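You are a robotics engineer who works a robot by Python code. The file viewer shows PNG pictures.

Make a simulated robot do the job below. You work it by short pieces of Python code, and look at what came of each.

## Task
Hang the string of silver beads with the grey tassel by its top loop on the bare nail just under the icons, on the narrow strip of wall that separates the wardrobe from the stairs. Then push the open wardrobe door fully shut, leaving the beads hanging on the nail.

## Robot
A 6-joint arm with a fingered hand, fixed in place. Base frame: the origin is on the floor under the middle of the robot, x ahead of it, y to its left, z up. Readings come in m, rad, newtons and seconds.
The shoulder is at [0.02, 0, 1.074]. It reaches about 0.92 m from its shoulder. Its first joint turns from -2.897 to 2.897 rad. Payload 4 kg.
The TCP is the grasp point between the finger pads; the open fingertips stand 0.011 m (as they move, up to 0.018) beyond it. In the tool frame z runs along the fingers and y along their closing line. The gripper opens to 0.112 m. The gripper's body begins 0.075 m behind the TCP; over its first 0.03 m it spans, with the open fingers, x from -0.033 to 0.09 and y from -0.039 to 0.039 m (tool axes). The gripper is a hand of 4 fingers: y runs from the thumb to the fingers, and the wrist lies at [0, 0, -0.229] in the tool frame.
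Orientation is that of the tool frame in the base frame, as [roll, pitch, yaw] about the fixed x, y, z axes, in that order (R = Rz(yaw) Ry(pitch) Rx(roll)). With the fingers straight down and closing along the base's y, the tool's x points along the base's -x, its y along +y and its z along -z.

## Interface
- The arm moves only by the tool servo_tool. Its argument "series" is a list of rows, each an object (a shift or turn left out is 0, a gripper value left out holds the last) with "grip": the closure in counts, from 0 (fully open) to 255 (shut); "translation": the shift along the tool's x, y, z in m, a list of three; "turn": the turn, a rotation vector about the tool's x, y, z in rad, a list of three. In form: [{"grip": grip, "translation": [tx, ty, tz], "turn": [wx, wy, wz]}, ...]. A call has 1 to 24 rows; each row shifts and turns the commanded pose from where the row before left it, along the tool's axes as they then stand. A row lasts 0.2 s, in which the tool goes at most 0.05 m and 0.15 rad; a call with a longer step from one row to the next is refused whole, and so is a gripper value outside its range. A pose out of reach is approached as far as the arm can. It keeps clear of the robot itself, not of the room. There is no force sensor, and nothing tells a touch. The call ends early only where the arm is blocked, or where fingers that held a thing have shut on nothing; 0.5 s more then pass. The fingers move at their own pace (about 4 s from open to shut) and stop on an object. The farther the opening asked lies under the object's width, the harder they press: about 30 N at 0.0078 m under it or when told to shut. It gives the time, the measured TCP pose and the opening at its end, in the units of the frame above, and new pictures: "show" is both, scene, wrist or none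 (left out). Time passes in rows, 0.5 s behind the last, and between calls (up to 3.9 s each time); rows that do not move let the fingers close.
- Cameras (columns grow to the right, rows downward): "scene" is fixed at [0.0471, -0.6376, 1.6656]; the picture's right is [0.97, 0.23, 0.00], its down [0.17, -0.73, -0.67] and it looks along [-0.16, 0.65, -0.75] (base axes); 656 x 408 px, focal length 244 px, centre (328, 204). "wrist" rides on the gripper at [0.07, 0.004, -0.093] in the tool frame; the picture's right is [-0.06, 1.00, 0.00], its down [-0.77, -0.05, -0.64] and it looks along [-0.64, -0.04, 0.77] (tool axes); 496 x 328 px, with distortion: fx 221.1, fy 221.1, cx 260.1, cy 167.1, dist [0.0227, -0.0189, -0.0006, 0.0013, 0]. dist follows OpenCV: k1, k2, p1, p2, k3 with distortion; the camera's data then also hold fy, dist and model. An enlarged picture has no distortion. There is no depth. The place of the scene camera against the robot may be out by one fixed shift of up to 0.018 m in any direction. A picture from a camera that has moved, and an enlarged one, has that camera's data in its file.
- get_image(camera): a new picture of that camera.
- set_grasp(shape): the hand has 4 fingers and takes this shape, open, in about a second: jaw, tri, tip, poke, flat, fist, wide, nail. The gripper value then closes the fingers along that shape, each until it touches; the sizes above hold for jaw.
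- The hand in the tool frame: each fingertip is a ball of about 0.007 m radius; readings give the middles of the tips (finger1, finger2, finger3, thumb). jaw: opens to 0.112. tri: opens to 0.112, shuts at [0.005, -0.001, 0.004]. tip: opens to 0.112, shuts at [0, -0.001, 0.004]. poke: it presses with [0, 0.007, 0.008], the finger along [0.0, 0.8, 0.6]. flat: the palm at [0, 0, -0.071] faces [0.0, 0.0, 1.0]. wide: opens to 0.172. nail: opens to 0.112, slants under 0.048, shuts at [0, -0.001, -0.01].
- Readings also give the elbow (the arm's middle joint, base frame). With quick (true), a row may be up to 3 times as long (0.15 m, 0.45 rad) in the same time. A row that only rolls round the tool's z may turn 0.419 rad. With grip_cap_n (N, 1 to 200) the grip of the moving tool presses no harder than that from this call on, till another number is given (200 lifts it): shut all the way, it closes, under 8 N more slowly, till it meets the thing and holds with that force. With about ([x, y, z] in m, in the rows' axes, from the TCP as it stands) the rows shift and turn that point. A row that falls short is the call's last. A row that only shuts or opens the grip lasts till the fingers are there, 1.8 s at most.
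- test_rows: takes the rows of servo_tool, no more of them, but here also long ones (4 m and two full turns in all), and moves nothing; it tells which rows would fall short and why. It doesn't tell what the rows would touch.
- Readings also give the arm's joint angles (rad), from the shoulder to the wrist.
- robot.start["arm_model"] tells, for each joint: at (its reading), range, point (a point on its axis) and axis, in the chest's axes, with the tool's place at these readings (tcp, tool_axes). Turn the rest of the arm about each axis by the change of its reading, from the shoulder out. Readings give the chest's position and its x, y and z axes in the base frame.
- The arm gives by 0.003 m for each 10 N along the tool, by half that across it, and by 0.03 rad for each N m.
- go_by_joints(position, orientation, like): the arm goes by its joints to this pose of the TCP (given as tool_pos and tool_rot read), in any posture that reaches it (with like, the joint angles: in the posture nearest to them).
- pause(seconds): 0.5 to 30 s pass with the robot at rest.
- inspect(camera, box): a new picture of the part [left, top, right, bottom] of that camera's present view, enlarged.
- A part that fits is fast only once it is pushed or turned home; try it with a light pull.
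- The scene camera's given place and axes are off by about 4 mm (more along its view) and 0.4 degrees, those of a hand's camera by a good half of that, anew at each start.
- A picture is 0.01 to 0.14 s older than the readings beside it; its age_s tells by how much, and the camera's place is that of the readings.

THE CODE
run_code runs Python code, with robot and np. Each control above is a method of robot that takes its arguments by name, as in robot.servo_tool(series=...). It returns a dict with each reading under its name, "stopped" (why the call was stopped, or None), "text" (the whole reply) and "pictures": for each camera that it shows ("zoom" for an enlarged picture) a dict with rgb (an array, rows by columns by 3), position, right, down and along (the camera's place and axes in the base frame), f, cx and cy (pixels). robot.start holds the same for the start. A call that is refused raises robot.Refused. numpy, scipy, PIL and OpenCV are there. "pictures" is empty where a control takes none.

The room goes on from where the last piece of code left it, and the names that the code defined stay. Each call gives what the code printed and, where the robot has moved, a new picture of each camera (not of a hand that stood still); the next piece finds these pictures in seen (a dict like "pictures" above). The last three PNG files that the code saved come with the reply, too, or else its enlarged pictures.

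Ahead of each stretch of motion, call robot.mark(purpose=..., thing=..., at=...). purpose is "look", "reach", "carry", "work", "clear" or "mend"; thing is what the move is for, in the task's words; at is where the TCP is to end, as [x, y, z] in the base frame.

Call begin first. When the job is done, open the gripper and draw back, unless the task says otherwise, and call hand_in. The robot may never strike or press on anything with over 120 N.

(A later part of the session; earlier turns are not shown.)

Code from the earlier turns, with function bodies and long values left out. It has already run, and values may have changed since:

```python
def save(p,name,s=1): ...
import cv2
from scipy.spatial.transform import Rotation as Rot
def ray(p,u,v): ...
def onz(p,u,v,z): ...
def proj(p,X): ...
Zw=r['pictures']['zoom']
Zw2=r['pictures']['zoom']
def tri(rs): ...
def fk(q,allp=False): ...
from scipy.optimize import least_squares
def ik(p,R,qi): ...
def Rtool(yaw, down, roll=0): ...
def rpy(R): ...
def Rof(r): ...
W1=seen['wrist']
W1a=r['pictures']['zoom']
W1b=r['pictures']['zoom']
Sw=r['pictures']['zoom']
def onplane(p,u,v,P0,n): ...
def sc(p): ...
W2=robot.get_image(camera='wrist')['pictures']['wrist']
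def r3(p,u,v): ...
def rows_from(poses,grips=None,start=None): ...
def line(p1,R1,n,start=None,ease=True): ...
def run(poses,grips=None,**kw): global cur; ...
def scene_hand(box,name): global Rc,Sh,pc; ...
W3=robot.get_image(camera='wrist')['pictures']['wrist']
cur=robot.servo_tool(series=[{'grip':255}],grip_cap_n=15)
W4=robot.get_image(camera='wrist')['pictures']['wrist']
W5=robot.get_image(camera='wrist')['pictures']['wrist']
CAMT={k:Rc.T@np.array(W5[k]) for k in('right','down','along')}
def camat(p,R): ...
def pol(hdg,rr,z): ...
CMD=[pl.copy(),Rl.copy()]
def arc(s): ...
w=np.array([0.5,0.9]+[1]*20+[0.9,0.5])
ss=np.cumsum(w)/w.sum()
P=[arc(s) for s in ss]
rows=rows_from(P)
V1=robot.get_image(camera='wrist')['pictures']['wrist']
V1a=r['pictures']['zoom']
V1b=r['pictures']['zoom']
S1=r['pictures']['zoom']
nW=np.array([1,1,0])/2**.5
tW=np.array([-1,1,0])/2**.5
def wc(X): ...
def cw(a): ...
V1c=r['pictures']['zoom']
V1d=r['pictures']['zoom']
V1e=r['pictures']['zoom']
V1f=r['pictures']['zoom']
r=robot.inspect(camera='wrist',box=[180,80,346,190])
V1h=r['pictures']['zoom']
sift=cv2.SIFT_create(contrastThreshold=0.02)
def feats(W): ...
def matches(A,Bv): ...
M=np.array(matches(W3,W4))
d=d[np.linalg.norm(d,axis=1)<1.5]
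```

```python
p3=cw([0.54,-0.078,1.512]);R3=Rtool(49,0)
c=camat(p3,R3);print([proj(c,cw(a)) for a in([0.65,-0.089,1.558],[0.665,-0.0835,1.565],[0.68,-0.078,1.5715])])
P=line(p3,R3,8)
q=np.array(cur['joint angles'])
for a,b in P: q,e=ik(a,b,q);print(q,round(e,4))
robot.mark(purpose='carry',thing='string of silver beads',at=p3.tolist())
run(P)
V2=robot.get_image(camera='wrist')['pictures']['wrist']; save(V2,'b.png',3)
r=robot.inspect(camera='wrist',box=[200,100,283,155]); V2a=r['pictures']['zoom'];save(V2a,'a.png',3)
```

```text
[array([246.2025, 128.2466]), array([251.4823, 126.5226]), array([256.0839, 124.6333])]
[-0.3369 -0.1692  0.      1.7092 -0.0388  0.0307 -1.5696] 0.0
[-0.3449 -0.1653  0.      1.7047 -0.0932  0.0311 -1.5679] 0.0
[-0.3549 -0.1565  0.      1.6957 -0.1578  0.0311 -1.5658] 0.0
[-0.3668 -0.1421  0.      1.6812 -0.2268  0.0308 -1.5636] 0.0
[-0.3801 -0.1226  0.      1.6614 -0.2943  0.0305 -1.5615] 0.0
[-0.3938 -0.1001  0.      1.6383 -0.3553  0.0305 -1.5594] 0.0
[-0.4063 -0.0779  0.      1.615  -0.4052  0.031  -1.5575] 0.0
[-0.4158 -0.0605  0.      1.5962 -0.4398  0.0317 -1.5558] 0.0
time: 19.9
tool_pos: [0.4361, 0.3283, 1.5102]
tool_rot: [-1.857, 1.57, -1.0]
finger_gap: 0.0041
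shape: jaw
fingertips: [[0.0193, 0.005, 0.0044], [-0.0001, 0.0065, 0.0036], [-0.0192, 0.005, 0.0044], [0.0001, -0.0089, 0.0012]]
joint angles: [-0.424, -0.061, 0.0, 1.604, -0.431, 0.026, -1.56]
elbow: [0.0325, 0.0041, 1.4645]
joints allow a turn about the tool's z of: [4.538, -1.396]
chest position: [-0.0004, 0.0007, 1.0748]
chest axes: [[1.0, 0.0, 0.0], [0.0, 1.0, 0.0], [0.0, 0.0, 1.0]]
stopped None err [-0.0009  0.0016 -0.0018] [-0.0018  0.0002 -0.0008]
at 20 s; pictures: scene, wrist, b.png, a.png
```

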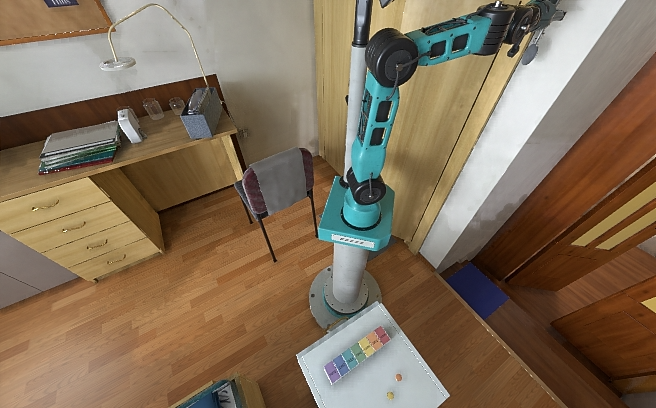

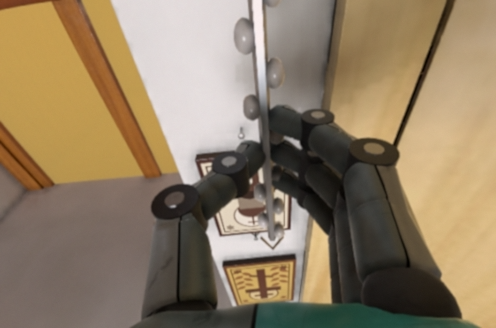

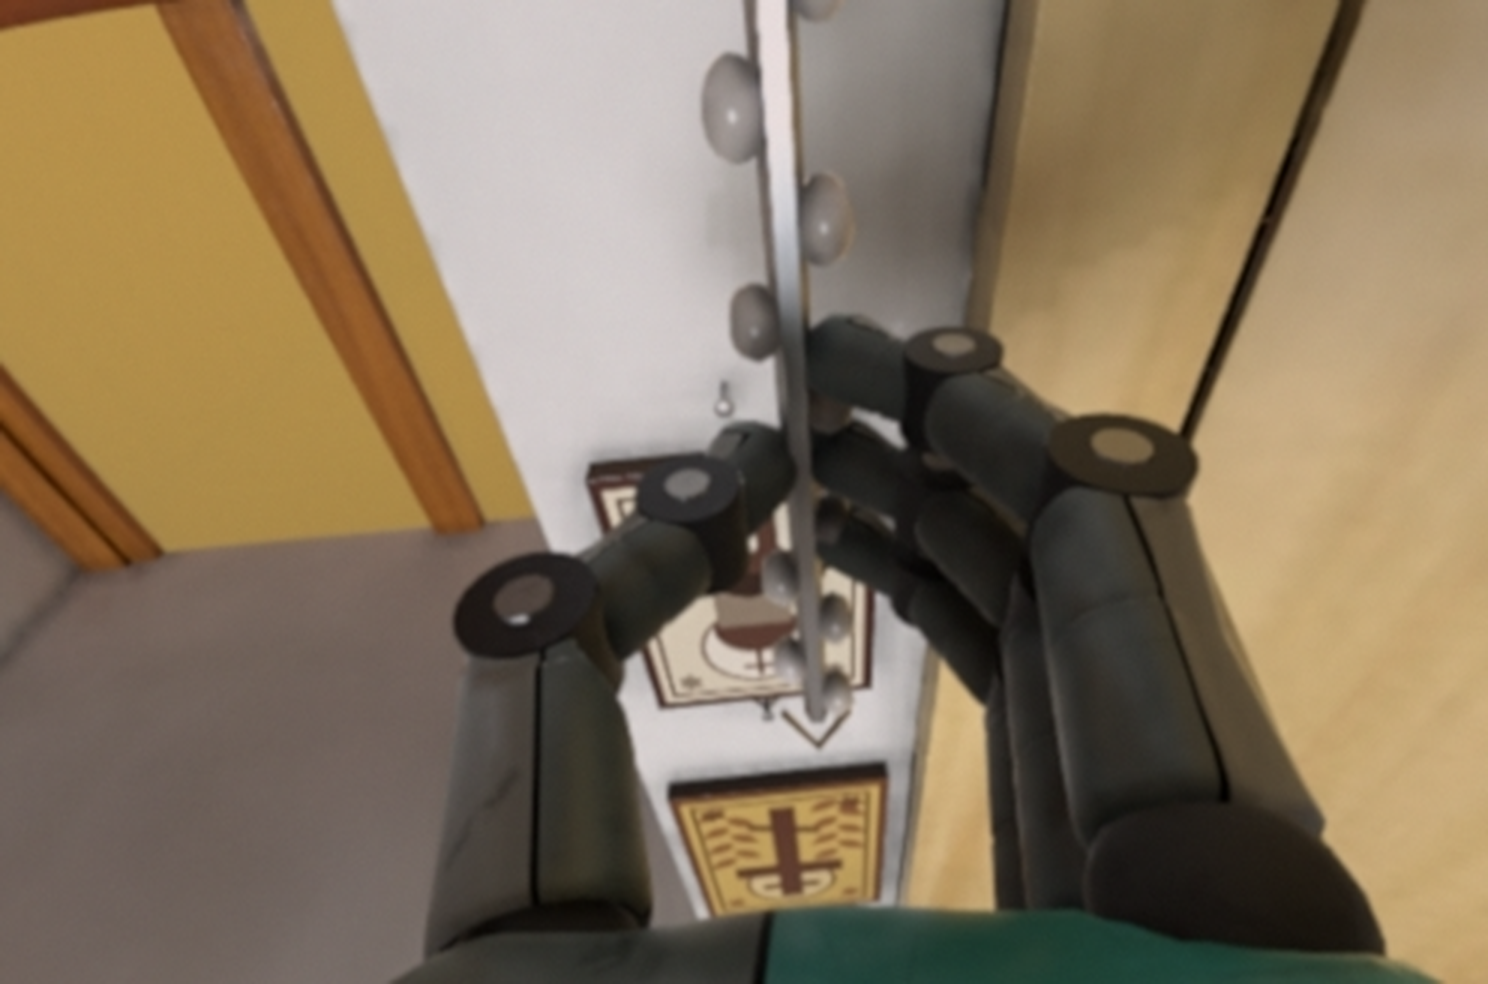

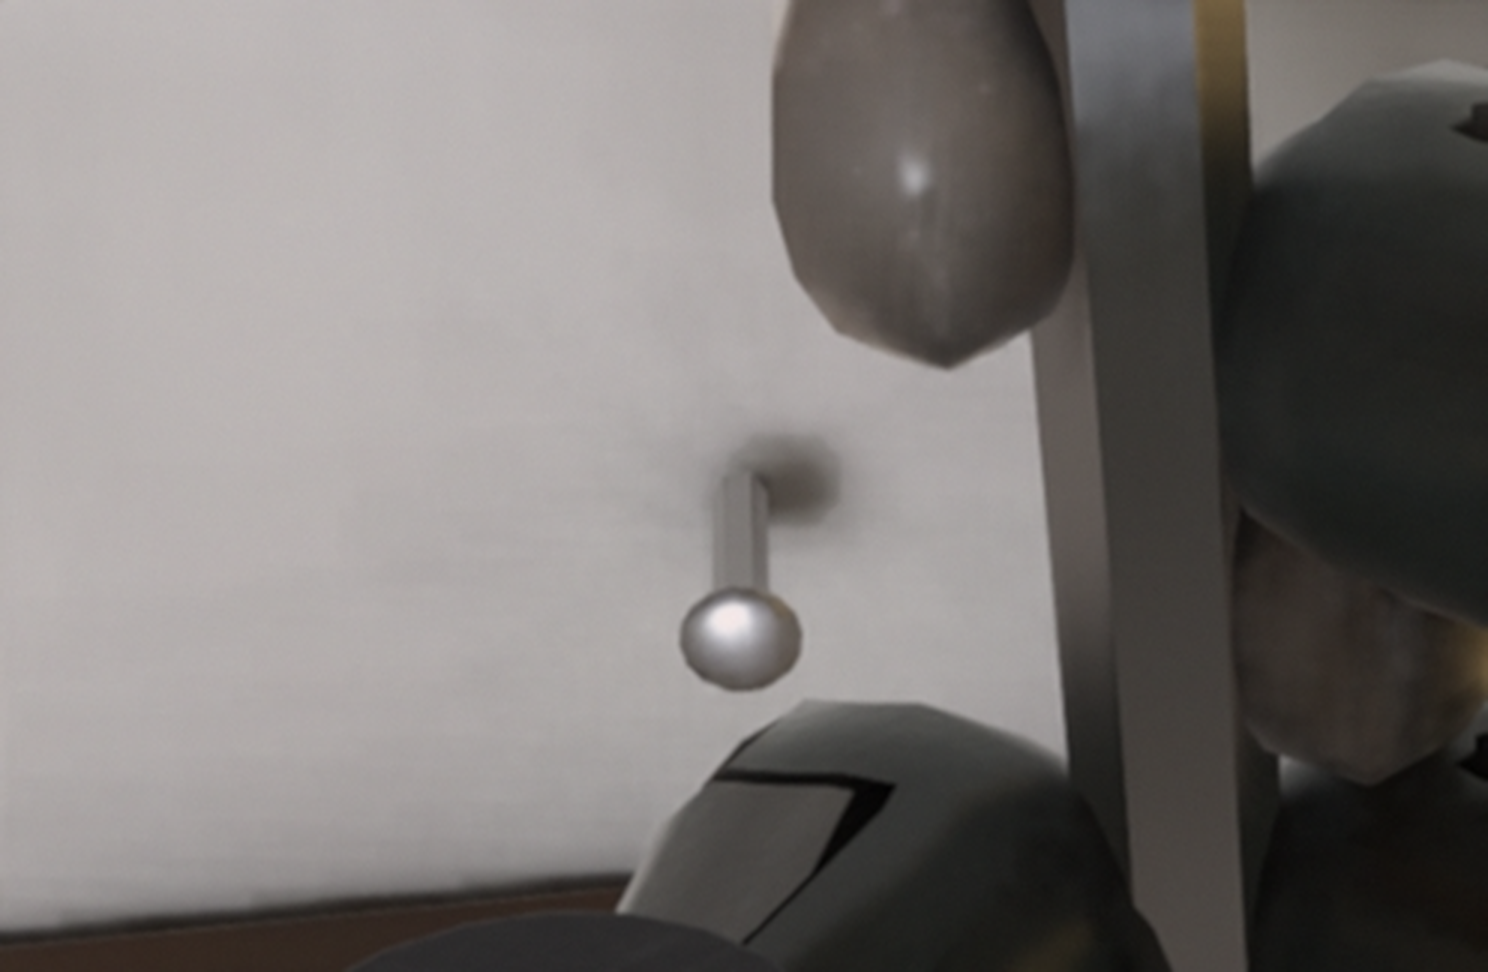

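```python
def rz(p,u,v,s=3): return ray(p,u/s,v/s)
H,e=tri([rz(V1a,1135,539),rz(V2a,741,639)]);print('head',H,wc(H),e)
F,e=tri([rz(V1a,1077,400),rz(V2a,740,492)]);print('foot',F,wc(F),e)
dep=(H-V2['position'])@V2['along'];print('head dia',121/3/V2a['f']*dep,'shaft',53/3/V2a['f']*(dep+0.01),V2a['f'])
r=robot.inspect(camera='wrist',box=[231,205,314,260]); V2b=r['pictures']['zoom'];save(V2b,'a.png',3)
r=robot.inspect(camera='wrist',box=[170,140,336,250]); V2c=r['pictures']['zoom'];save(V2c,'b.png',3)
r=robot.inspect(camera='wrist',box=[0,0,496,328]); V2d=r['pictures']['zoom']
r=robot.inspect(camera='wrist',box=[0,0,290,192]); V2e=r['pictures']['zoom'];save(V2e,'c.png',3)
r=robot.inspect(camera='wrist',box=[248,0,496,164]); V2f=r['pictures']['zoom']
print({a:b for a,b in V2d.items() if a!='rgb'})
print(proj(V2,H),proj(V1,H))
```

```text
head [0.5167 0.3881 1.556 ] [ 0.6398 -0.0909  1.556 ] [0.0011948038991434532, 0.0011948038991435438]
foot [0.5282 0.3997 1.5558] [ 0.6561 -0.0909  1.5558] [0.0012597998430462242, 0.001259799843046111]
head dia 0.006884423634793734 shaft 0.003150723024100531 1306.4
{'position': array([0.3707, 0.2612, 1.4389]), 'right': array([-0.7533,  0.6545,  0.0643]), 'down': array([-0.3844, -0.5175,  0.7645]), 'along': array([0.5336, 0.5512, 0.6415]), 'f': 210.1, 'cx': 260.7, 'cy': 164.9, 'age_s': 0.038}
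[240.875  135.1233] [477.2074 123.6335]
at 20 s; pictures: a.png, b.png, c.png
```

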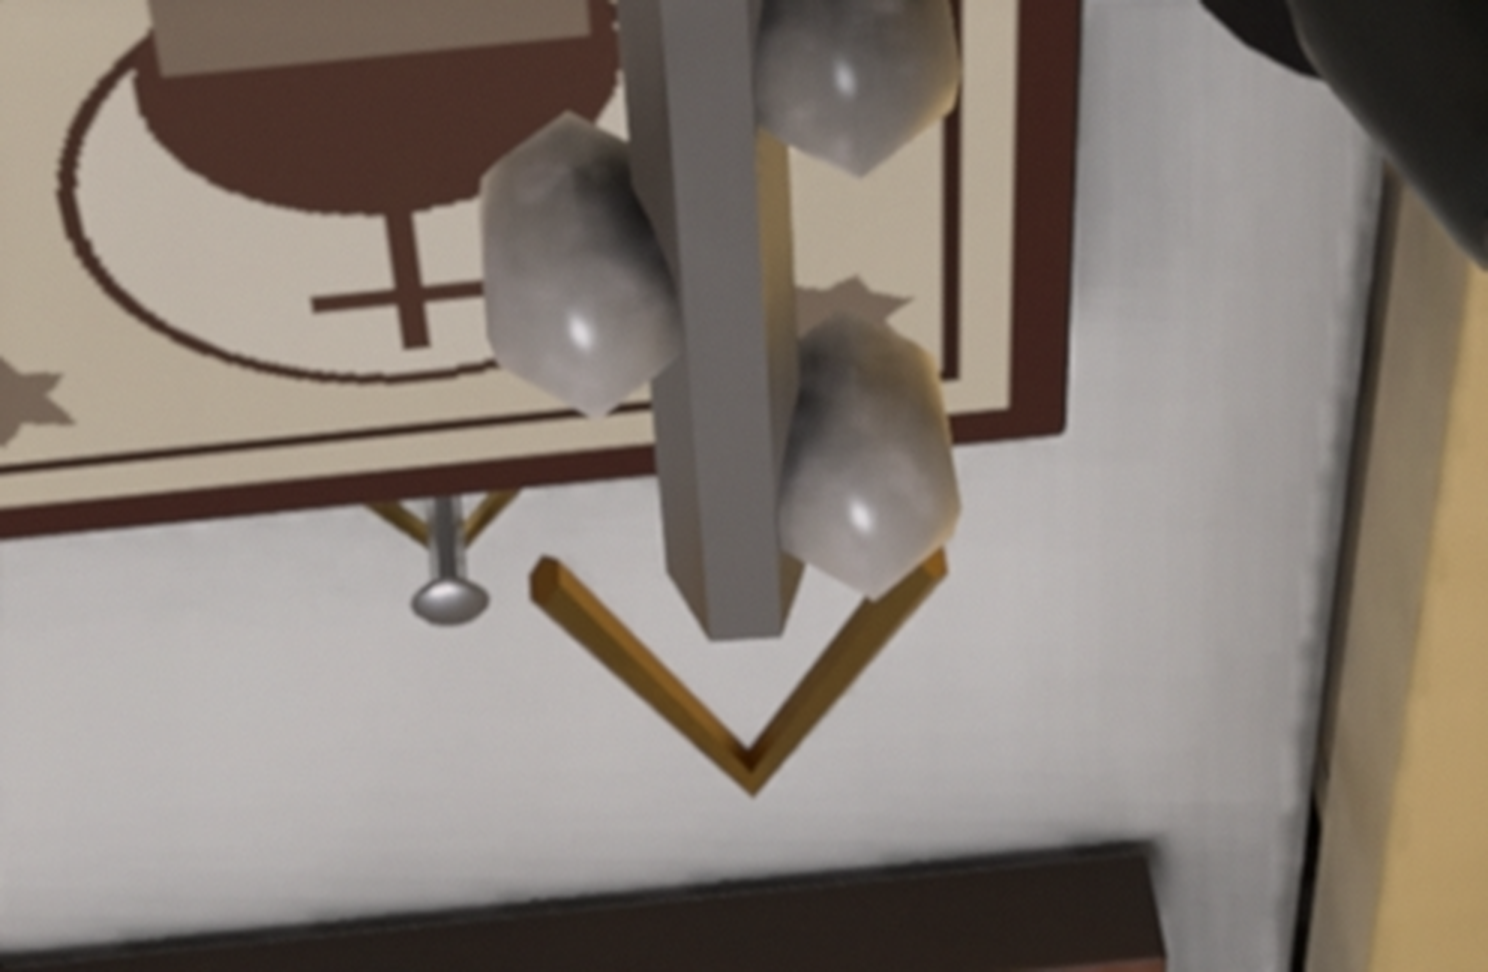

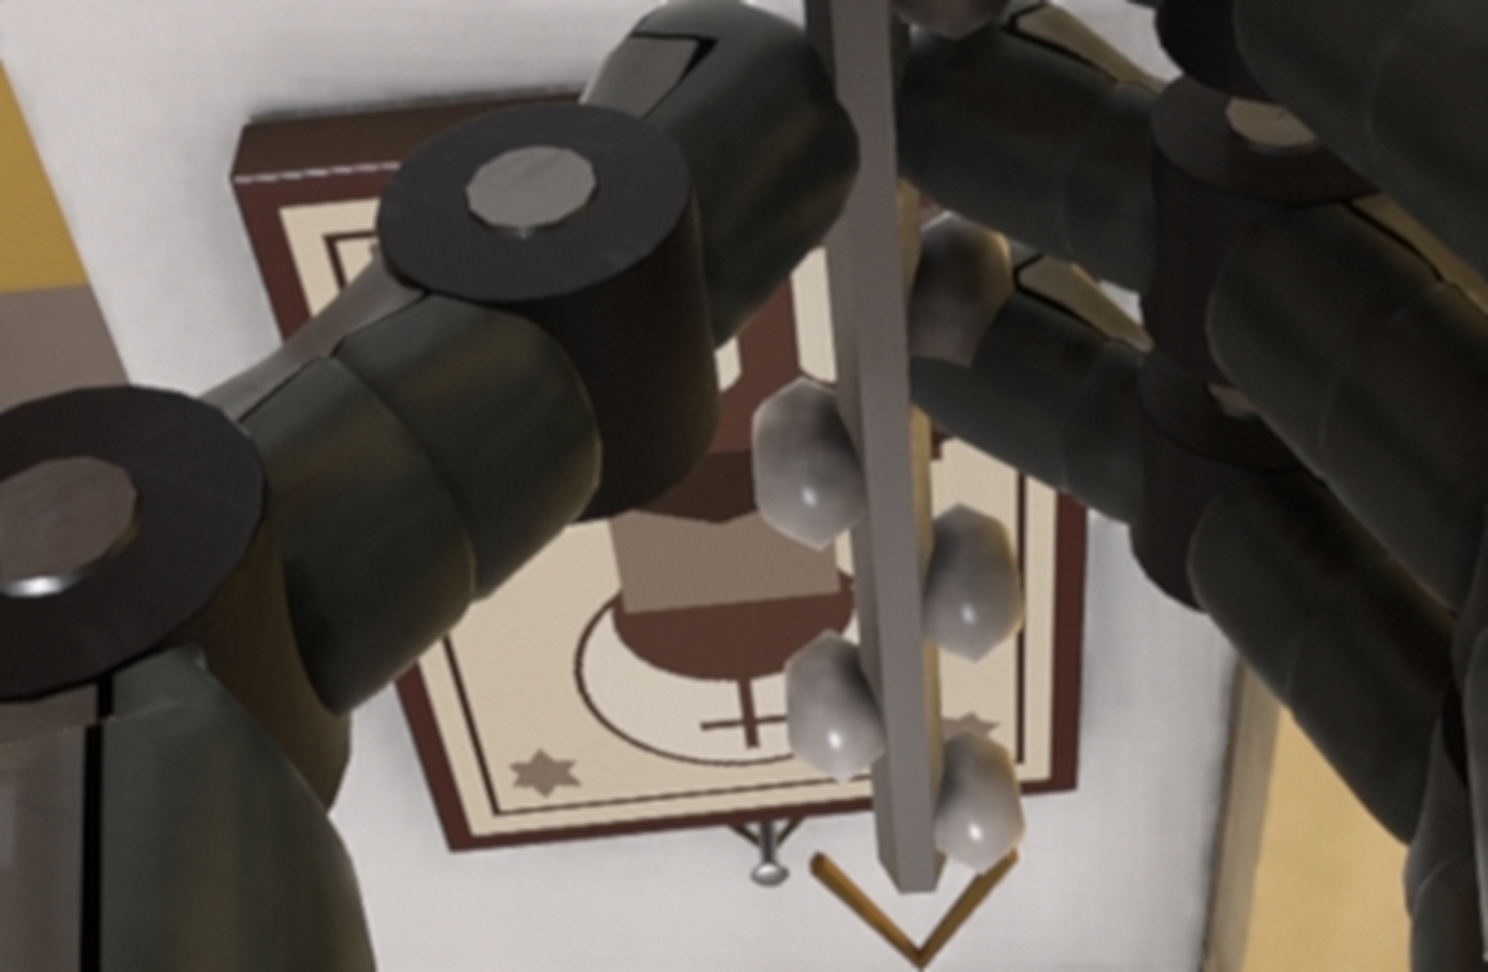

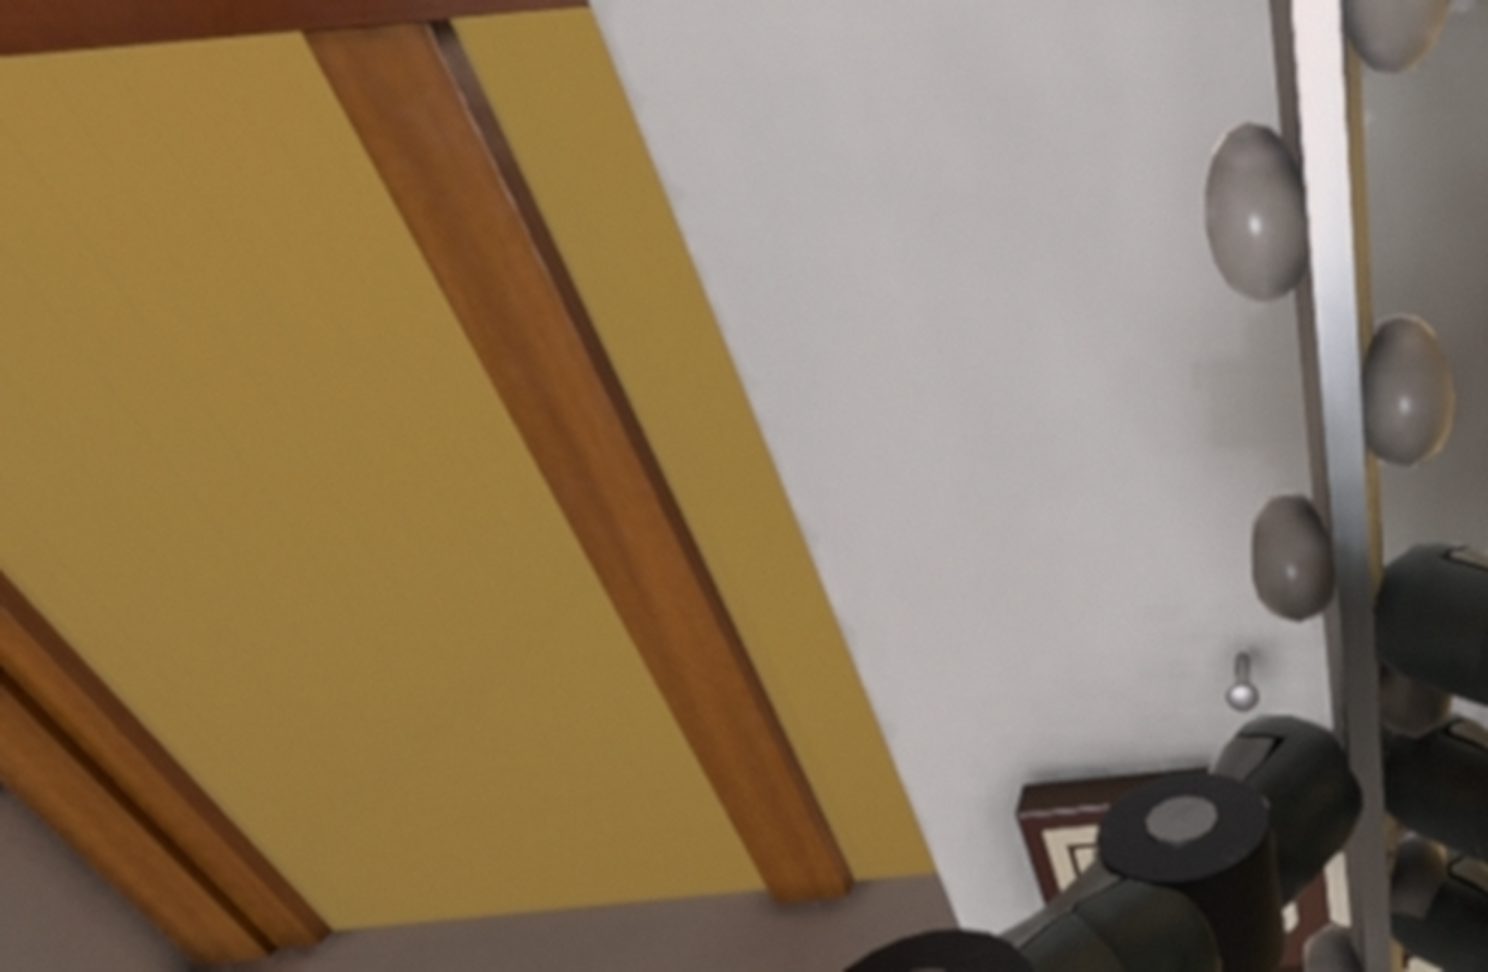

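```python
o,d=rz(V2a,741,639);print(proj(V2,o+d)*3)
o,d=rz(V1a,1135,539);print(proj(V1,o+d)*3)
o,d=rz(V1c,1303,155);print(proj(V1,o+d)*3)
o,d=rz(V2e,1242,695);print(proj(V2,o+d)*3)
o,d=rz(V2b,752,772);print(proj(V2,o+d)*3)
pairs={
'head':[(V1a,1135,539),(V2a,741,639)],
'icon_in':[(V1c,679,305),(V2c,278,208)],
'icon_line':[(V1c,706,347),(V2c,330,238)],
'icon_out':[(V1c,648,263),(V2c,234,180)],
'towerL':[(V1c,735,818),(V2b,161,78)],
'towerR':[(V1c,998,884),(V2b,591,35)],
'topR_in':[(V1d,1090,775),(V2b,1009,408)],
'topR_out':[(V1d,1112,800),(V2b,1064,432)],
'topR_line':[(V1d,1070,743),(V2b,950,377)],
'cross':[(V1d,786,581),(V2b,410,295)],
'frame1':[(V1h,200,455),(V2e,332,931)],
'frame2':[(V1h,127,459),(V2e,268,949)],
}
for k,v in pairs.items():
    X,e=tri([rz(*a) for a in v]);print(k,wc(X),np.round(e,4))
# straight edges
lsd=cv2.createLineSegmentDetector()
def segs(W,minlen=45):
    g=cv2.cvtColor(W['rgb'],cv2.COLOR_RGB2GRAY);L=lsd.detect(g)[0].reshape(-1,4)
    out=[]
    for x1,y1,x2,y2 in L:
        l=np.hypot(x2-x1,y2-y1)
        if l<minlen: continue
        nn=np.cross(ray(W,x1+.5,y1+.5)[1],ray(W,x2+.5,y2+.5)[1]);nn/=np.linalg.norm(nn)
        out.append((W,nn,l,(x1,y1,x2,y2)))
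    return out
VL=[]
for nm,W in dict(V1e=V1e,V1f=V1f,V1d=V1d,V2d=V2d,V2e=V2e,V2f=V2f,Zw=Zw,Zw2=Zw2).items():
    for s in segs(W,70):
        if abs(s[1][2])<0.02: VL.append(s);print(nm,np.round(s[3]),round(s[1][2]*np.sign(s[1]@W['right']),4))
```

```text
[724.0711 408.6739]
[1431.4788  367.0869]
[1431.5212  367.0194]
[723.8252 406.8041]
[818.8644 746.0663]
head [ 0.6398 -0.0909  1.556 ] [0.0012 0.0012]
icon_in [ 0.6414 -0.1399  1.5871] [0.0011 0.0011]
icon_line [ 0.6423 -0.135   1.5931] [0.0013 0.0013]
icon_out [ 0.6428 -0.1447  1.5829] [0.0014 0.0014]
towerL [ 0.6404 -0.1071  1.6689] [0.0015 0.0015]
towerR [ 0.6409 -0.0745  1.6694] [0.0015 0.0015]
topR_in [ 0.6404 -0.0422  1.7218] [0.0017 0.0017]
topR_out [ 0.6408 -0.0374  1.7265] [0.0018 0.0018]
topR_line [ 0.6396 -0.0473  1.7154] [0.0017 0.0017]
cross [ 0.6395 -0.0906  1.6975] [0.0014 0.0014]
frame1 [ 1.4538 -1.2563  2.2605] [0.0007 0.0007]
frame2 [ 1.4328 -1.3186  2.2634] [0.001 0.001]
V1e [335.   1. 406. 263.] -0.0043
V1e [ 51. 322.   1. 272.] -0.0046
V1e [344. 111. 311.   0.] -0.0005
V1e [ 86. 322.  -0. 230.] -0.0061
V1e [387. 255. 344. 112.] -0.0036
V1e [212. 228.  91.  19.] -0.0027
V1e [315.   0. 393. 261.] -0.006
V1e [400. 257. 342.  47.] -0.0018
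V1f [ 17.  82.  25. 193.] -0.0092
V1f [ 59.  17.  60. 119.] -0.0043
V1f [ 18. 191.  11. 107.] -0.008
V1f [276. 161. 244. 270.] -0.006
V1f [ 37. 146.  29.   1.] -0.0071
V1f [ 27. 217.  33. 299.] -0.012
V1f [ 55. 114.  54.  22.] 0.0025
V1f [324.   0. 296.  95.] -0.0056
V1f [228. 269. 291.  42.] -0.0016
V1d [354. 246. 495.  77.] -0.0007
V1d [494.  85. 357. 248.] -0.0015
V1d [229.   0. 201.  66.] -0.0047
V1d [363. 258. 495. 106.] -0.0014
V1d [495. 128. 370. 267.] -0.0006
V1d [469.  54. 420. 117.] -0.0006
V1d [383. 324. 494. 216.] -0.0004
V1d [494. 226. 394. 322.] -0.0007
V1d [495. 272. 437. 324.] -0.0026
V2d [252.   1. 260. 108.] -0.008
V2d [267. 103. 261.   1.] -0.0073
V2d [385. 144. 439.   0.] -0.0032
V2d [448.  -0. 389. 145.] 0.0013
V2d [116.   1. 187. 179.] -0.0006
V2d [ 88.   3. 168. 172.] -0.0034
V2d [149. 171.  59.   5.] -0.0028
V2d [ -0. 109.  66. 180.] -0.0031
V2d [311. 216. 300. 290.] 0.0004
V2d [319.  85. 330.   1.] 0.0065
V2d [334.   1. 323.  86.] -0.0063
V2d [ -0. 126.  54. 182.] 0.0002
V2d [ 52. 184.   1. 133.] -0.0042
V2d [342.   0. 326. 109.] -0.0009
V2d [153. 148.  92.  21.] 0.0031
V2d [ 57. 176.   1. 117.] -0.0006
V2e [430.   0. 444. 186.] -0.0077
V2e [455. 164. 446.   1.] -0.0084
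V2e [196.   1. 320. 308.] -0.0015
V2e [149.   6. 285. 295.] -0.0025
V2e [255. 295. 100.  10.] -0.0026
V2e [ -1. 189. 113. 312.] -0.0026
V2e [461. 269. 457. 198.] -0.0056
V2e [262. 257. 152.  28.] -0.0001
V2e [ 89. 317.   0. 228.] 0.0003
V2e [ -1. 217.  92. 314.] 0.0073
V2e [100. 307.   1. 202.] -0.0009
V2f [ 10.   0.  24. 183.] -0.008
V2f [ 40. 206.  29.   1.] -0.009
V2f [282. 287. 391.   0.] -0.0031
V2f [333. 184. 291. 290.] -0.001
V2f [409.  -0. 334. 185.] 0.0009
V2f [ 18. 188.  11. 108.] -0.0116
V2f [ 37.  17.  42. 123.] -0.0101
V2f [175.   0. 149. 214.] -0.0023
V2f [143. 214. 168.   0.] 0.0028
V2f [193.   0. 162. 219.] -0.0017
V2f [358. 105. 328. 182.] -0.0008
Zw [178. 144. 346.  61.] -0.0011
Zw2 [155. 125. 269. 265.] 0.0003
Zw2 [495. 145. 290.  68.] 0.0003
Zw2 [249.  49. 495. 139.] 0.0017
Zw2 [342. 150. 408. 188.] 0.0003
Zw2 [257. 101. 343. 150.] 0.0017
Zw2 [358. 169. 290. 127.] 0.0039
at 20 s; pictures: none, as the robot has not moved
```

```python
def projN(p,D):
    x=D@p['right']/(D@p['along']); y=D@p['down']/(D@p['along'])
    if p.get('dist') is not None:
        k1,k2,p1,p2,k3=p['dist']; r2=x*x+y*y; s=1+k1*r2+k2*r2*r2+k3*r2**3
        x,y=x*s+2*p1*x*y+p2*(r2+2*x*x), y*s+p1*(r2+2*y*y)+2*p2*x*y
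    return p['cx']+p['f']*x,p['cy']+p['f']*y
def reg(Z,Bs):
    h,w=Z['rgb'].shape[:2];u,v=np.meshgrid(np.arange(w)+.5,np.arange(h)+.5)
    D=((u-Z['cx'])/Z['f'])[...,None]*Z['right']+((v-Z['cy'])/Z['f'])[...,None]*Z['down']+Z['along']
    a,b=projN(Bs,D)
    g=cv2.remap(cv2.cvtColor(Bs['rgb'],cv2.COLOR_RGB2GRAY).astype(np.float32),(a-.5).astype(np.float32),(b-.5).astype(np.float32),cv2.INTER_CUBIC,borderMode=cv2.BORDER_REPLICATE)
    k=Z['f']/Bs['f']
    z=cv2.GaussianBlur(cv2.cvtColor(Z['rgb'],cv2.COLOR_RGB2GRAY).astype(np.float32),(0,0),0.7*k)
    cc,M=cv2.findTransformECC(z,g,np.eye(2,3,dtype=np.float32),cv2.MOTION_AFFINE,(3,200,1e-6),None,3)
    c=np.array([w/2,h/2]);return round(cc,3),(M@np.r_[c,1]-c)/k,M[:,:2].ravel(),round(k,2)
for nm,Z,Bs in [('V1a',V1a,V1),('V1b',V1b,V1),('V1c',V1c,V1),('V1d',V1d,V1),('V1e',V1e,V1),('V1h',V1h,V1),('V2a',V2a,V2),('V2b',V2b,V2),('V2c',V2c,V2),('V2d',V2d,V2),('V2e',V2e,V2),('W1a',W1a,W1),('W1b',W1b,W1)]:
    print(nm,reg(Z,Bs))
def crop(Z,u,v,name,r=30,s=12,marks=()):
    u0,v0=int(u)-r,int(v)-r
    im=cv2.copyMakeBorder(Z['rgb'],r,r,r,r,cv2.BORDER_CONSTANT)[v0+r:v0+3*r,u0+r:u0+3*r]
    im=cv2.resize(im,None,fx=s,fy=s,interpolation=cv2.INTER_CUBIC)
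    for (a,b) in ((u,v),)+tuple(marks):
        cv2.drawMarker(im,(int((a-u0)*s),int((b-v0)*s)),(255,0,0),cv2.MARKER_CROSS,14,1)
    if name: save(im,name)
    return im
ims=[np.vstack([crop(Z,u/3,v/3,None,32 if k=='head' else 16,3 if k=='head' else 6) for Z,u,v in vv]) for k,vv in pairs.items()]
save(np.vstack([np.hstack(ims[:6]),np.hstack(ims[6:])]),'a.png')
```

```text
V1a (0.979, array([1.2915, 0.9358]), array([ 0.9267,  0.1173, -0.0029,  1.0036], dtype=float32), 5.9)
V1b (0.97, array([0.0097, 0.1189]), array([ 1.0075,  0.0007, -0.009 ,  0.9877], dtype=float32), 5.91)
V1c (0.995, array([-0.0522,  0.1258]), array([1.0007, 0.0003, 0.0006, 0.9975], dtype=float32), 2.95)
V1d (0.996, array([-0.0049,  0.0154]), array([1.0003, 0.0001, 0.0024, 1.0015], dtype=float32), 2.94)
V1e (0.983, array([0.4488, 0.623 ]), array([ 0.9918,  0.0038, -0.0082,  1.0074], dtype=float32), 1.9)
V1h (0.994, array([0.0877, 0.3164]), array([ 0.9989,  0.0027, -0.0042,  0.9925], dtype=float32), 2.96)
V2a (0.995, array([0.1264, 0.2802]), array([ 1.0039,  0.0016, -0.0216,  1.0139], dtype=float32), 5.91)
V2b (0.979, array([0.075 , 0.1823]), array([ 1.0025, -0.0009,  0.002 ,  1.0246], dtype=float32), 5.91)
V2c (0.994, array([0.0389, 0.0355]), array([ 1.0006, -0.0014, -0.0038,  0.9984], dtype=float32), 2.95)
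V2d (0.996, array([-0.014,  0.153]), array([ 0.9992, -0.0002, -0.0007,  1.0007], dtype=float32), 0.95)
V2e (0.991, array([0.1391, 0.2926]), array([ 0.9989, -0.    , -0.0027,  1.0031], dtype=float32), 1.63)
W1a (0.981, array([-0.0494,  0.2199]), array([ 1.0015, -0.0044,  0.0012,  0.9918], dtype=float32), 4.06)
W1b (0.995, array([0.0046, 0.2057]), array([1.0002, 0.0021, 0.0009, 1.0007], dtype=float32), 2.14)
at 20 s; pictures: a.png
```

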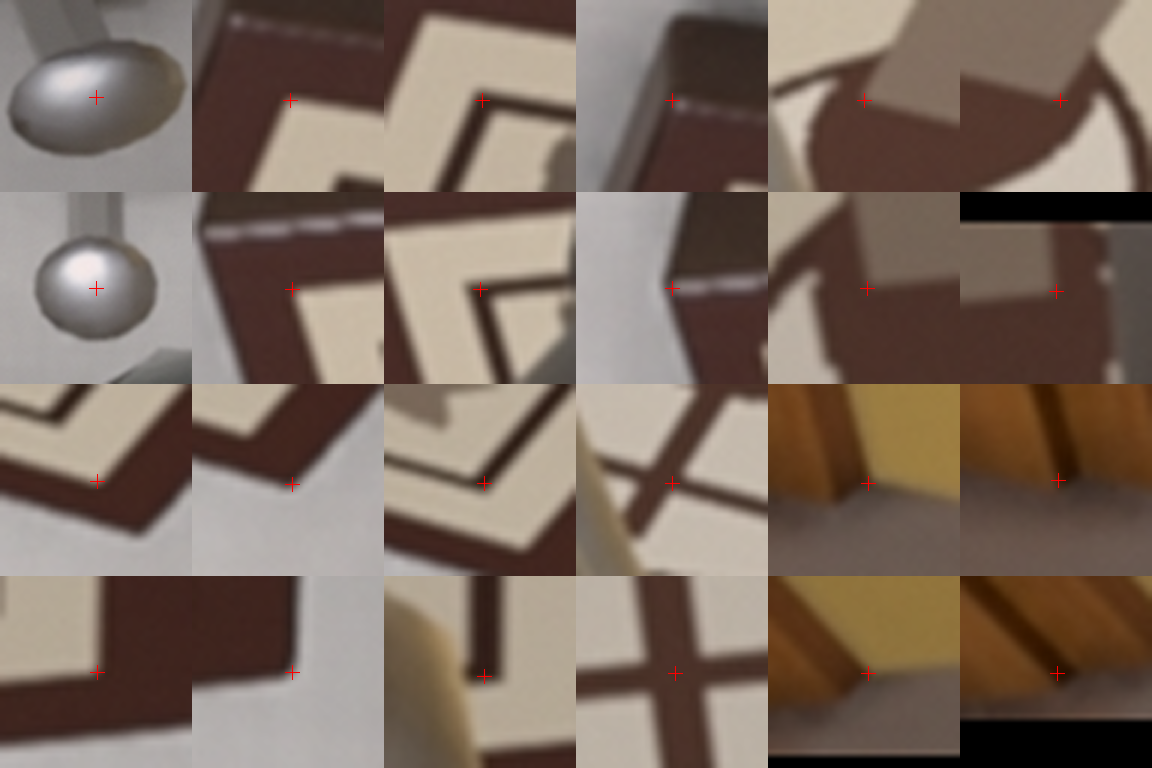

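```python
from scipy.sparse import lil_matrix
W0=robot.start['pictures']['wrist']
views={'W0':W0,'W1':W1,'W2':W2,'W3':W3,'W5':W5,'V1':V1,'V2':V2}
def vname(Z):
    return min(views,key=lambda k:np.linalg.norm(views[k]['position']-Z['position']))
def Cm(Z): return Rot.from_matrix(np.c_[Z['right'],Z['down'],Z['along']]).as_matrix()
def camdir(Z,u,v):
    d=np.linalg.solve(np.c_[Z['right'],Z['down'],Z['along']],ray(Z,u,v)[1]);return d/np.linalg.norm(d)
tracks={}
for k,vv in pairs.items(): tracks[k]=[(vname(Z),camdir(Z,u/3,v/3),0.5/Z['f']) for Z,u,v in vv]
def addtrack(k,vv): tracks[k]=[(vname(Z),camdir(Z,u/s,v/s),sg/Z['f']) for Z,u,v,s,sg in vv]
addtrack('apex',[(W1a,493,491,2,1),(W2,817,634,3,.5),(W3,820,744,3,.5)])
addtrack('endL',[(W1a,402,358,2,1),(W2,779,601,3,.7),(W3,775,712,3,.7)])
addtrack('b1',[(W1a,542,293,2,1),(W2,838,567,3,.6),(W3,845,692,3,.6)])
addtrack('b2',[(W1a,430,187,2,1),(W2,784,537,3,.5),(W3,784,659,3,.5)])
addtrack('b3',[(W1a,534,84,2,1),(W2,836,485,3,.5),(W3,844,617,3,.5)])
addtrack('b4',[(W1b,480,563,2,1),(W2,777,446,3,.5),(W3,776,575,3,.5)])
addtrack('b5',[(W1b,534,512,2,1),(W2,833,385,3,.5),(W3,845,521,3,.5)])
addtrack('b6',[(W1b,477,458,2,1),(W2,771,335,3,.5),(W3,764,467,3,.5)])
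addtrack('b7',[(W1b,532,411,2,1),(W2,829,263,3,.5),(W3,843,395,3,.5)])
addtrack('b8',[(W1b,473,360,2,1),(W2,763,200,3,.5),(W3,748,321,3,.5)])
addtrack('b9',[(W1b,528,315,2,1),(W2,823,114,3,.5),(W3,841,217,3,.5)])
addtrack('b10',[(W1b,472,264,2,1),(W3,726,107,3,.5)])
cnt=0
for A,Bv in [(W1,W2),(W2,W3),(W3,W5),(W1,W3),(W2,W5)]:
    bl=Bv['position']-A['position'];bl/=np.linalg.norm(bl);n_=0
    for a,b in matches(A,Bv):
        a=np.array(a)+0.25;b=np.array(b)+0.25
        d1=ray(A,*a)[1];d2=ray(Bv,*b)[1];nn=np.cross(bl,d1);nn/=np.linalg.norm(nn)
        X,e=tri([ray(A,*a),ray(Bv,*b)])
        if np.linalg.norm(a-b)>3 and d1@d2>0.98 and abs(nn@d2)<0.007 and 0.5<(X-A['position'])@d1<6 and n_<30:
            addtrack('s%d'%cnt,[(A,a[0],a[1],1,.4),(Bv,b[0],b[1],1,.4)]);cnt+=1;n_+=1
print(cnt)
def onrod(s):
    W=s[0];x1,y1,x2,y2=s[3];d=camdir(W,(x1+x2)/2,(y1+y2)/2);return abs(d[0]/d[2])<0.08
VLs=[(vname(s[0]),Cm(s[0]).T@s[1],max(0.0012,0.35/s[2])) for s in VL if not onrod(s)]
def BA(sp=0.0007,sr=0.001):
    vn=list(views);tn=list(tracks);vi={k:i for i,k in enumerate(vn)}
    C0=np.array([Cm(views[k]) for k in vn]);P0=np.array([views[k]['position'] for k in vn])
    X0=np.array([tri([(P0[vi[v]],C0[vi[v]]@d) for v,d,s in tracks[k]])[0] for k in tn])
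    ob=[(j,vi[v],d,s) for j,k in enumerate(tn) for v,d,s in tracks[k]]
    J=np.array([o[0] for o in ob]);I=np.array([o[1] for o in ob]);Dd=np.array([o[2] for o in ob]);Sg=np.array([o[3] for o in ob])
    nv=len(vn)
    def cams(x):
        pv=x[6:6+6*nv].reshape(nv,6)
        C=Rot.from_rotvec(pv[:,:3]).as_matrix()@C0@Rot.from_rotvec(x[:3]).as_matrix()
        return C,P0+C0@x[3:6]+pv[:,3:],pv
    def f(x):
        C,Pp,pv=cams(x);X=x[6+6*nv:].reshape(-1,3)
        q=np.einsum('nji,nj->ni',C[I],X[J]-Pp[I])
        r1=((q[:,:2]/q[:,2:]-Dd[:,:2]/Dd[:,2:])/Sg[:,None]).ravel()
        r2=np.array([(C[vi[v]]@n)[2]/s for v,n,s in VLs])
        return np.r_[r1,r2,x[:3]/0.004,x[3:6]/0.0025,pv[:,:3].ravel()/sr,pv[:,3:].ravel()/sp]
    s=least_squares(f,np.r_[np.zeros(6+6*nv),X0.ravel()],loss='soft_l1',f_scale=2,x_scale='jac',max_nfev=25)
    C,Pp,pv=cams(s.x);X=dict(zip(tn,s.x[6+6*nv:].reshape(-1,3)))
    return dict(cost=s.cost,m=s.x[:6],C=dict(zip(vn,C)),P=dict(zip(vn,Pp)),pv=dict(zip(vn,pv)),X=X)
for sp,sr in [(0.0007,0.001),(0.0001,0.0002),(0.002,0.002)]:
    s=BA(sp,sr);print(sp,sr,'cost',s['cost'],'mount',s['m'])
    for k in s['pv']: print('  ',k,s['pv'][k])
    print(' head',wc(s['X']['head']),'rel V2',wc(s['X']['head']-s['P']['V2']))
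    a=s['X']['apex']-s['P']['W3'];print(' apex rel W3',a,np.linalg.norm(a),'apex-endL',s['X']['apex']-s['X']['endL'])
```

```text
133
0.0007 0.001 cost 140.1323004603492 mount [-0.0008 -0.0009  0.002  -0.0036 -0.0001  0.0007]
   W0 [-0.0001 -0.0003  0.     -0.     -0.     -0.    ]
   W1 [-0.     -0.0002  0.0004  0.0004  0.     -0.0001]
   W2 [-0.0006  0.0006 -0.001   0.0001  0.0002 -0.0003]
   W3 [ 0.0009 -0.0007  0.0007 -0.0002 -0.0002  0.0003]
   W5 [-0.0001  0.0001  0.     -0.0002 -0.      0.0001]
   V1 [ 0.0012  0.0004  0.0007 -0.0006 -0.0001 -0.    ]
   V2 [-0.0005 -0.0005 -0.0005  0.0006  0.0001  0.    ]
 head [ 0.6385 -0.0945  1.5561] rel V2 [ 0.1903 -0.0132  0.117 ]
 apex rel W3 [-0.0091 -0.0958  0.1675] 0.19317686410973847 apex-endL [ 0.0109 -0.0015  0.0167]
0.0001 0.0002 cost 158.84774553092865 mount [-0.0005 -0.0016  0.0013 -0.0075  0.0011  0.0047]
   W0 [-0. -0.  0.  0.  0.  0.]
   W1 [ 0.     -0.      0.0001  0.0001 -0.      0.    ]
   W2 [-0.0003  0.0002 -0.0003  0.      0.      0.    ]
   W3 [ 0.0001 -0.0001  0.0002 -0.0001 -0.      0.    ]
   W5 [ 0.0001 -0.0001 -0.     -0.     -0.     -0.    ]
   V1 [ 0.0002  0.0001  0.     -0.     -0.      0.    ]
   V2 [-0.0001 -0.0001 -0.      0.      0.     -0.    ]
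 head [ 0.6431 -0.0984  1.5607] rel V2 [ 0.1928 -0.0135  0.1184]
 apex rel W3 [-0.0091 -0.0945  0.1651] 0.19042988252964305 apex-endL [ 0.0108 -0.0014  0.0164]
0.002 0.002 cost 134.70187207339967 mount [-0.0008 -0.0009  0.0019 -0.0008 -0.0003  0.0005]
   W0 [-0.0002 -0.0004  0.      0.      0.      0.    ]
   W1 [-0.0004 -0.0003  0.0002  0.0008  0.0003 -0.0005]
   W2 [-0.0006  0.0006 -0.0014  0.0005  0.0001 -0.0006]
   W3 [ 0.0015 -0.0007  0.0009  0.0001 -0.      0.0003]
   W5 [-0.0002  0.0004  0.0004 -0.0015 -0.0004  0.0008]
   V1 [ 0.0016  0.0004  0.0013 -0.0011 -0.0003 -0.    ]
   V2 [-0.0005 -0.0005 -0.0012  0.0011  0.0003  0.    ]
 head [ 0.6376 -0.0921  1.5553] rel V2 [ 0.1892 -0.0132  0.1164]
 apex rel W3 [-0.009  -0.0957  0.1672] 0.19284824459689495 apex-endL [ 0.011  -0.0015  0.0168]
at 20 s; pictures: none, as the robot has not moved
```

```python
def cropbox(Z,box,s):
    l,t,r_,b=box
    im=cv2.resize(Z['rgb'][t:b,l:r_],None,fx=s,fy=s,interpolation=cv2.INTER_CUBIC)
    return im
def outline(c,rad,m):
    # silhouette of a ball (tool frame) in the wrist picture, mount error m
    Ct=Rot.from_matrix(np.c_[CAMT['right'],CAMT['down'],CAMT['along']]).as_matrix()
    pos=np.array([0.0702,0.004,-0.0927])+Ct@m[3:];C=Ct@Rot.from_rotvec(m[:3]).as_matrix()
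    d=C.T@(np.array(c)-pos);L=np.linalg.norm(d);d/=L;a=np.cross(d,[0,1,0]);a/=np.linalg.norm(a);b=np.cross(d,a)
    th=np.linspace(0,2*np.pi,40);an=np.arcsin(rad/L)
    D=np.cos(an)*d+np.sin(an)*(np.cos(th)[:,None]*a+np.sin(th)[:,None]*b)
    cam=dict(W5);cam.update(right=np.array([1,0,0]),down=np.array([0,1,0]),along=np.array([0,0,1]))
    return np.array(projN(cam,D)).T
mA=np.array([-0.0008,-0.0009,0.002,-0.0036,-0.0001,0.0007]);mB=np.array([-0.0005,-0.0016,0.0013,-0.004,0.0011,0.0047])
tipsO=[[0.019,0.0625,0.004],[0,0.0625,0.004],[-0.019,0.0625,0.004],[0,-0.064,0.003]]
tips3=[[0.019,0.031,0.004],[0,0.031,0.004],[-0.019,0.031,0.004],[0,-0.033,0.003]]
rowsI=[]
for W,tips,boxes in [(W2,tipsO,[(360,90,430,190),(115,110,185,210)]),(W3,tips3,[(300,95,370,195),(170,110,240,210)])]:
    for bx in boxes:
        im=cropbox(W,bx,6).copy()
        for t in tips:
            for m,col in((mA,(255,0,0)),(mB,(0,255,0))):
                for u in outline(t,0.007,m): cv2.circle(im,(int((u[0]-bx[0])*6),int((u[1]-bx[1])*6)),1,col,-1)
        rowsI.append(im)
save(np.hstack(rowsI[:2]),'a.png',1.6);save(np.hstack(rowsI[2:]),'b.png',1.6)
```

```text
at 20 s; pictures: a.png, b.png
```

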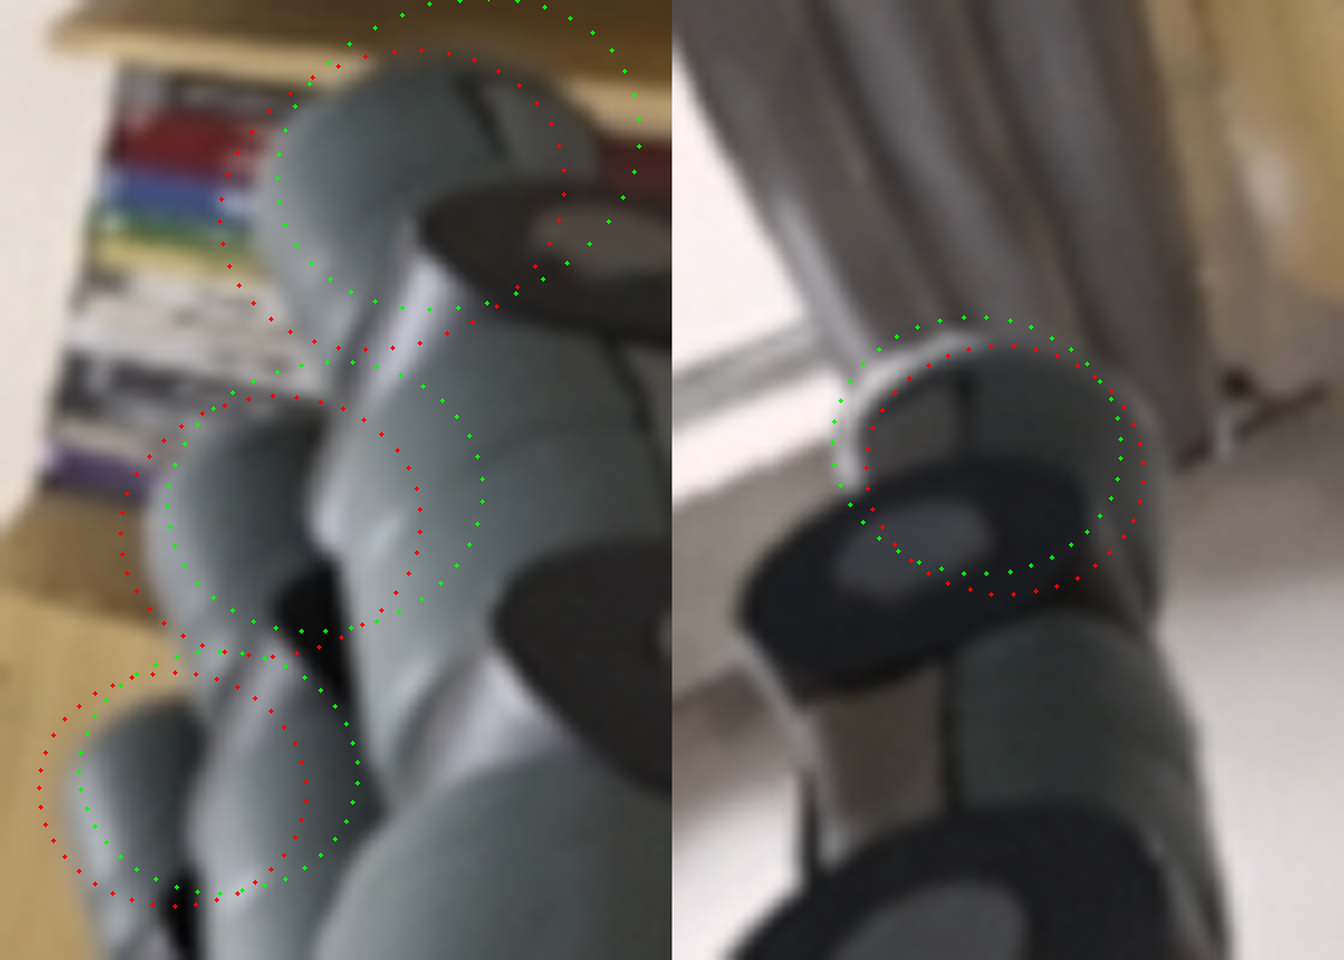

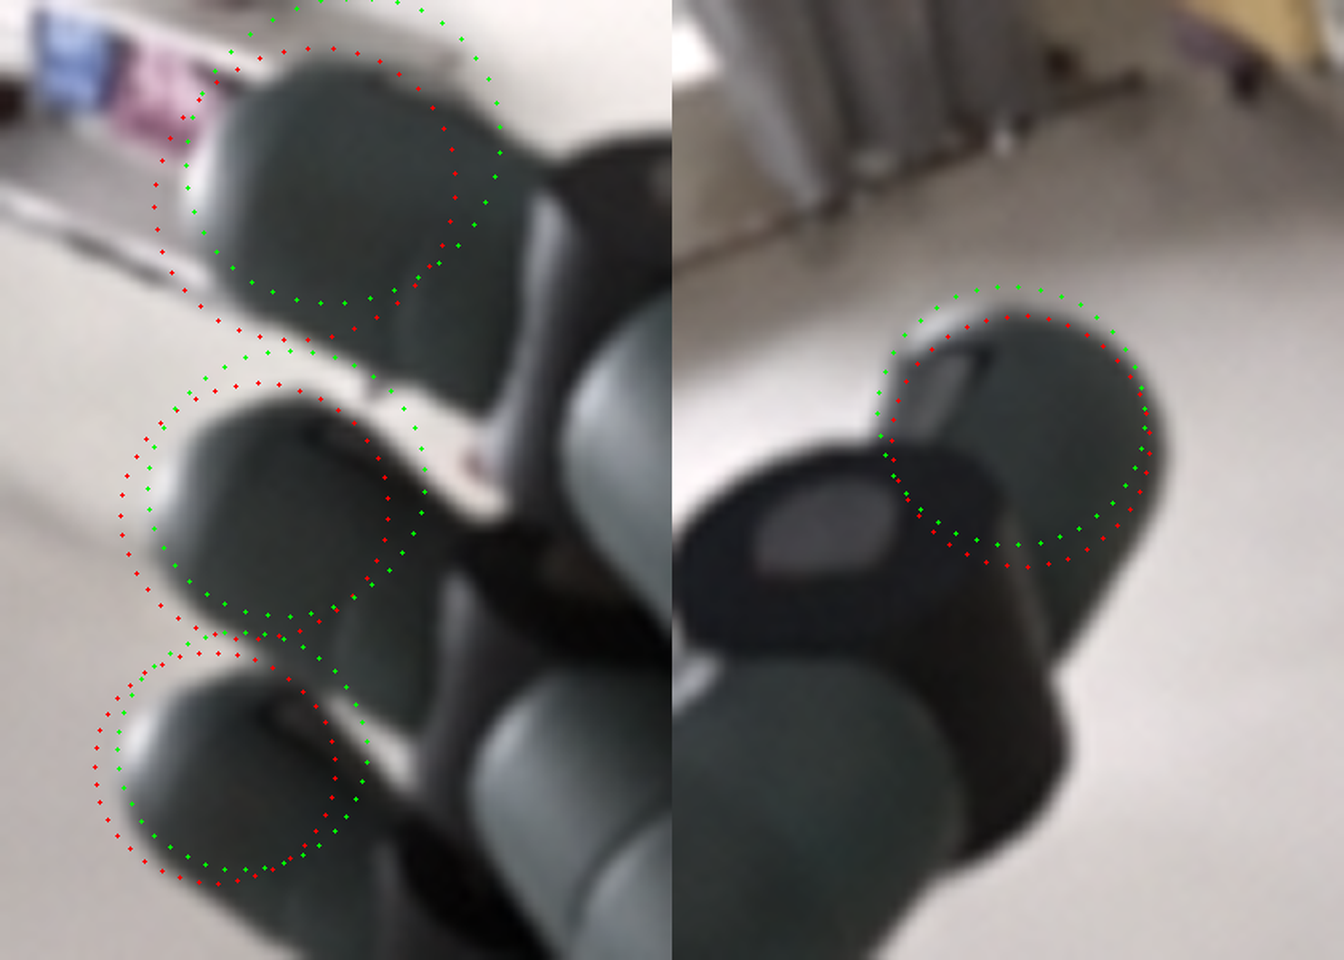

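```python
import inspect as _i
MP=np.array([-0.0045,-0.0006,0.0015])
def BA(sp=0.0005,sr=0.0007,sm=0.001):
    vn=list(views);tn=list(tracks);vi={k:i for i,k in enumerate(vn)}
    C0=np.array([Cm(views[k]) for k in vn]);P0=np.array([views[k]['position'] for k in vn])
    X0=np.array([tri([(P0[vi[v]],C0[vi[v]]@d) for v,d,s in tracks[k]])[0] for k in tn])
    ob=[(j,vi[v],d,s) for j,k in enumerate(tn) for v,d,s in tracks[k]]
    J=np.array([o[0] for o in ob]);I=np.array([o[1] for o in ob]);Dd=np.array([o[2] for o in ob]);Sg=np.array([o[3] for o in ob])
    nv=len(vn)
    def cams(x):
        pv=x[6:6+6*nv].reshape(nv,6)
        C=Rot.from_rotvec(pv[:,:3]).as_matrix()@C0@Rot.from_rotvec(x[:3]).as_matrix()
        return C,P0+C0@x[3:6]+pv[:,3:],pv
    def f(x):
        C,Pp,pv=cams(x);X=x[6+6*nv:].reshape(-1,3)
        q=np.einsum('nji,nj->ni',C[I],X[J]-Pp[I])
        r1=((q[:,:2]/q[:,2:]-Dd[:,:2]/Dd[:,2:])/Sg[:,None]).ravel()
        r2=np.array([(C[vi[v]]@n)[2]/s for v,n,s in VLs])
        return np.r_[r1,r2,x[:3]/0.004,(x[3:6]-MP)/sm,pv[:,:3].ravel()/sr,pv[:,3:].ravel()/sp]
    s=least_squares(f,np.r_[np.zeros(6+6*nv),X0.ravel()],loss='soft_l1',f_scale=2,x_scale='jac',max_nfev=25)
    C,Pp,pv=cams(s.x);X=dict(zip(tn,s.x[6+6*nv:].reshape(-1,3)))
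    return dict(cost=s.cost,m=s.x[:6],C=dict(zip(vn,C)),P=dict(zip(vn,Pp)),pv=dict(zip(vn,pv)),X=X)
s=BA();print(s['cost'],s['m'],wc(s['X']['head']))
aC=s['C']['W3'].T@(s['X']['apex']-s['P']['W3']);print('apex in cam before grasp',aC,np.linalg.norm(aC))
apexC=camdir(V2b,752/3,770/3)*np.linalg.norm(aC);print('now',apexC)
Ct=Rot.from_matrix(np.c_[CAMT['right'],CAMT['down'],CAMT['along']]).as_matrix()
camT=np.array([0.0702,0.004,-0.0927])+Ct@s['m'][3:];CtT=Ct@Rot.from_rotvec(s['m'][:3]).as_matrix()
apexT=camT+CtT@apexC;print('apex in tool',apexT)
loopT=apexT+[0.0107,0,0]
Rn=Rtool(45,6);H=s['X']['head']
p4=H+cw([-0.025,0.016,0])-Rn@loopT
print(wc(p4),wc(CMD[0]))
c=camat(p4,Rn);c['position']=p4+Rn@camT;print(proj(c,H))
```

```text
141.97357831074348 [-0.0007 -0.0011  0.0018 -0.0051 -0.0004  0.0016] [ 0.6404 -0.0959  1.5569]
apex in cam before grasp [0.0108 0.0659 0.1805] 0.1924795412347996
now [0.0104 0.0663 0.1804]
apex in tool [-0.0973 -0.0016  0.0042]
[ 0.6021 -0.0783  1.4712] [ 0.54  -0.078  1.512]
[252.8392 218.3026]
at 20 s; pictures: none, as the robot has not moved
```

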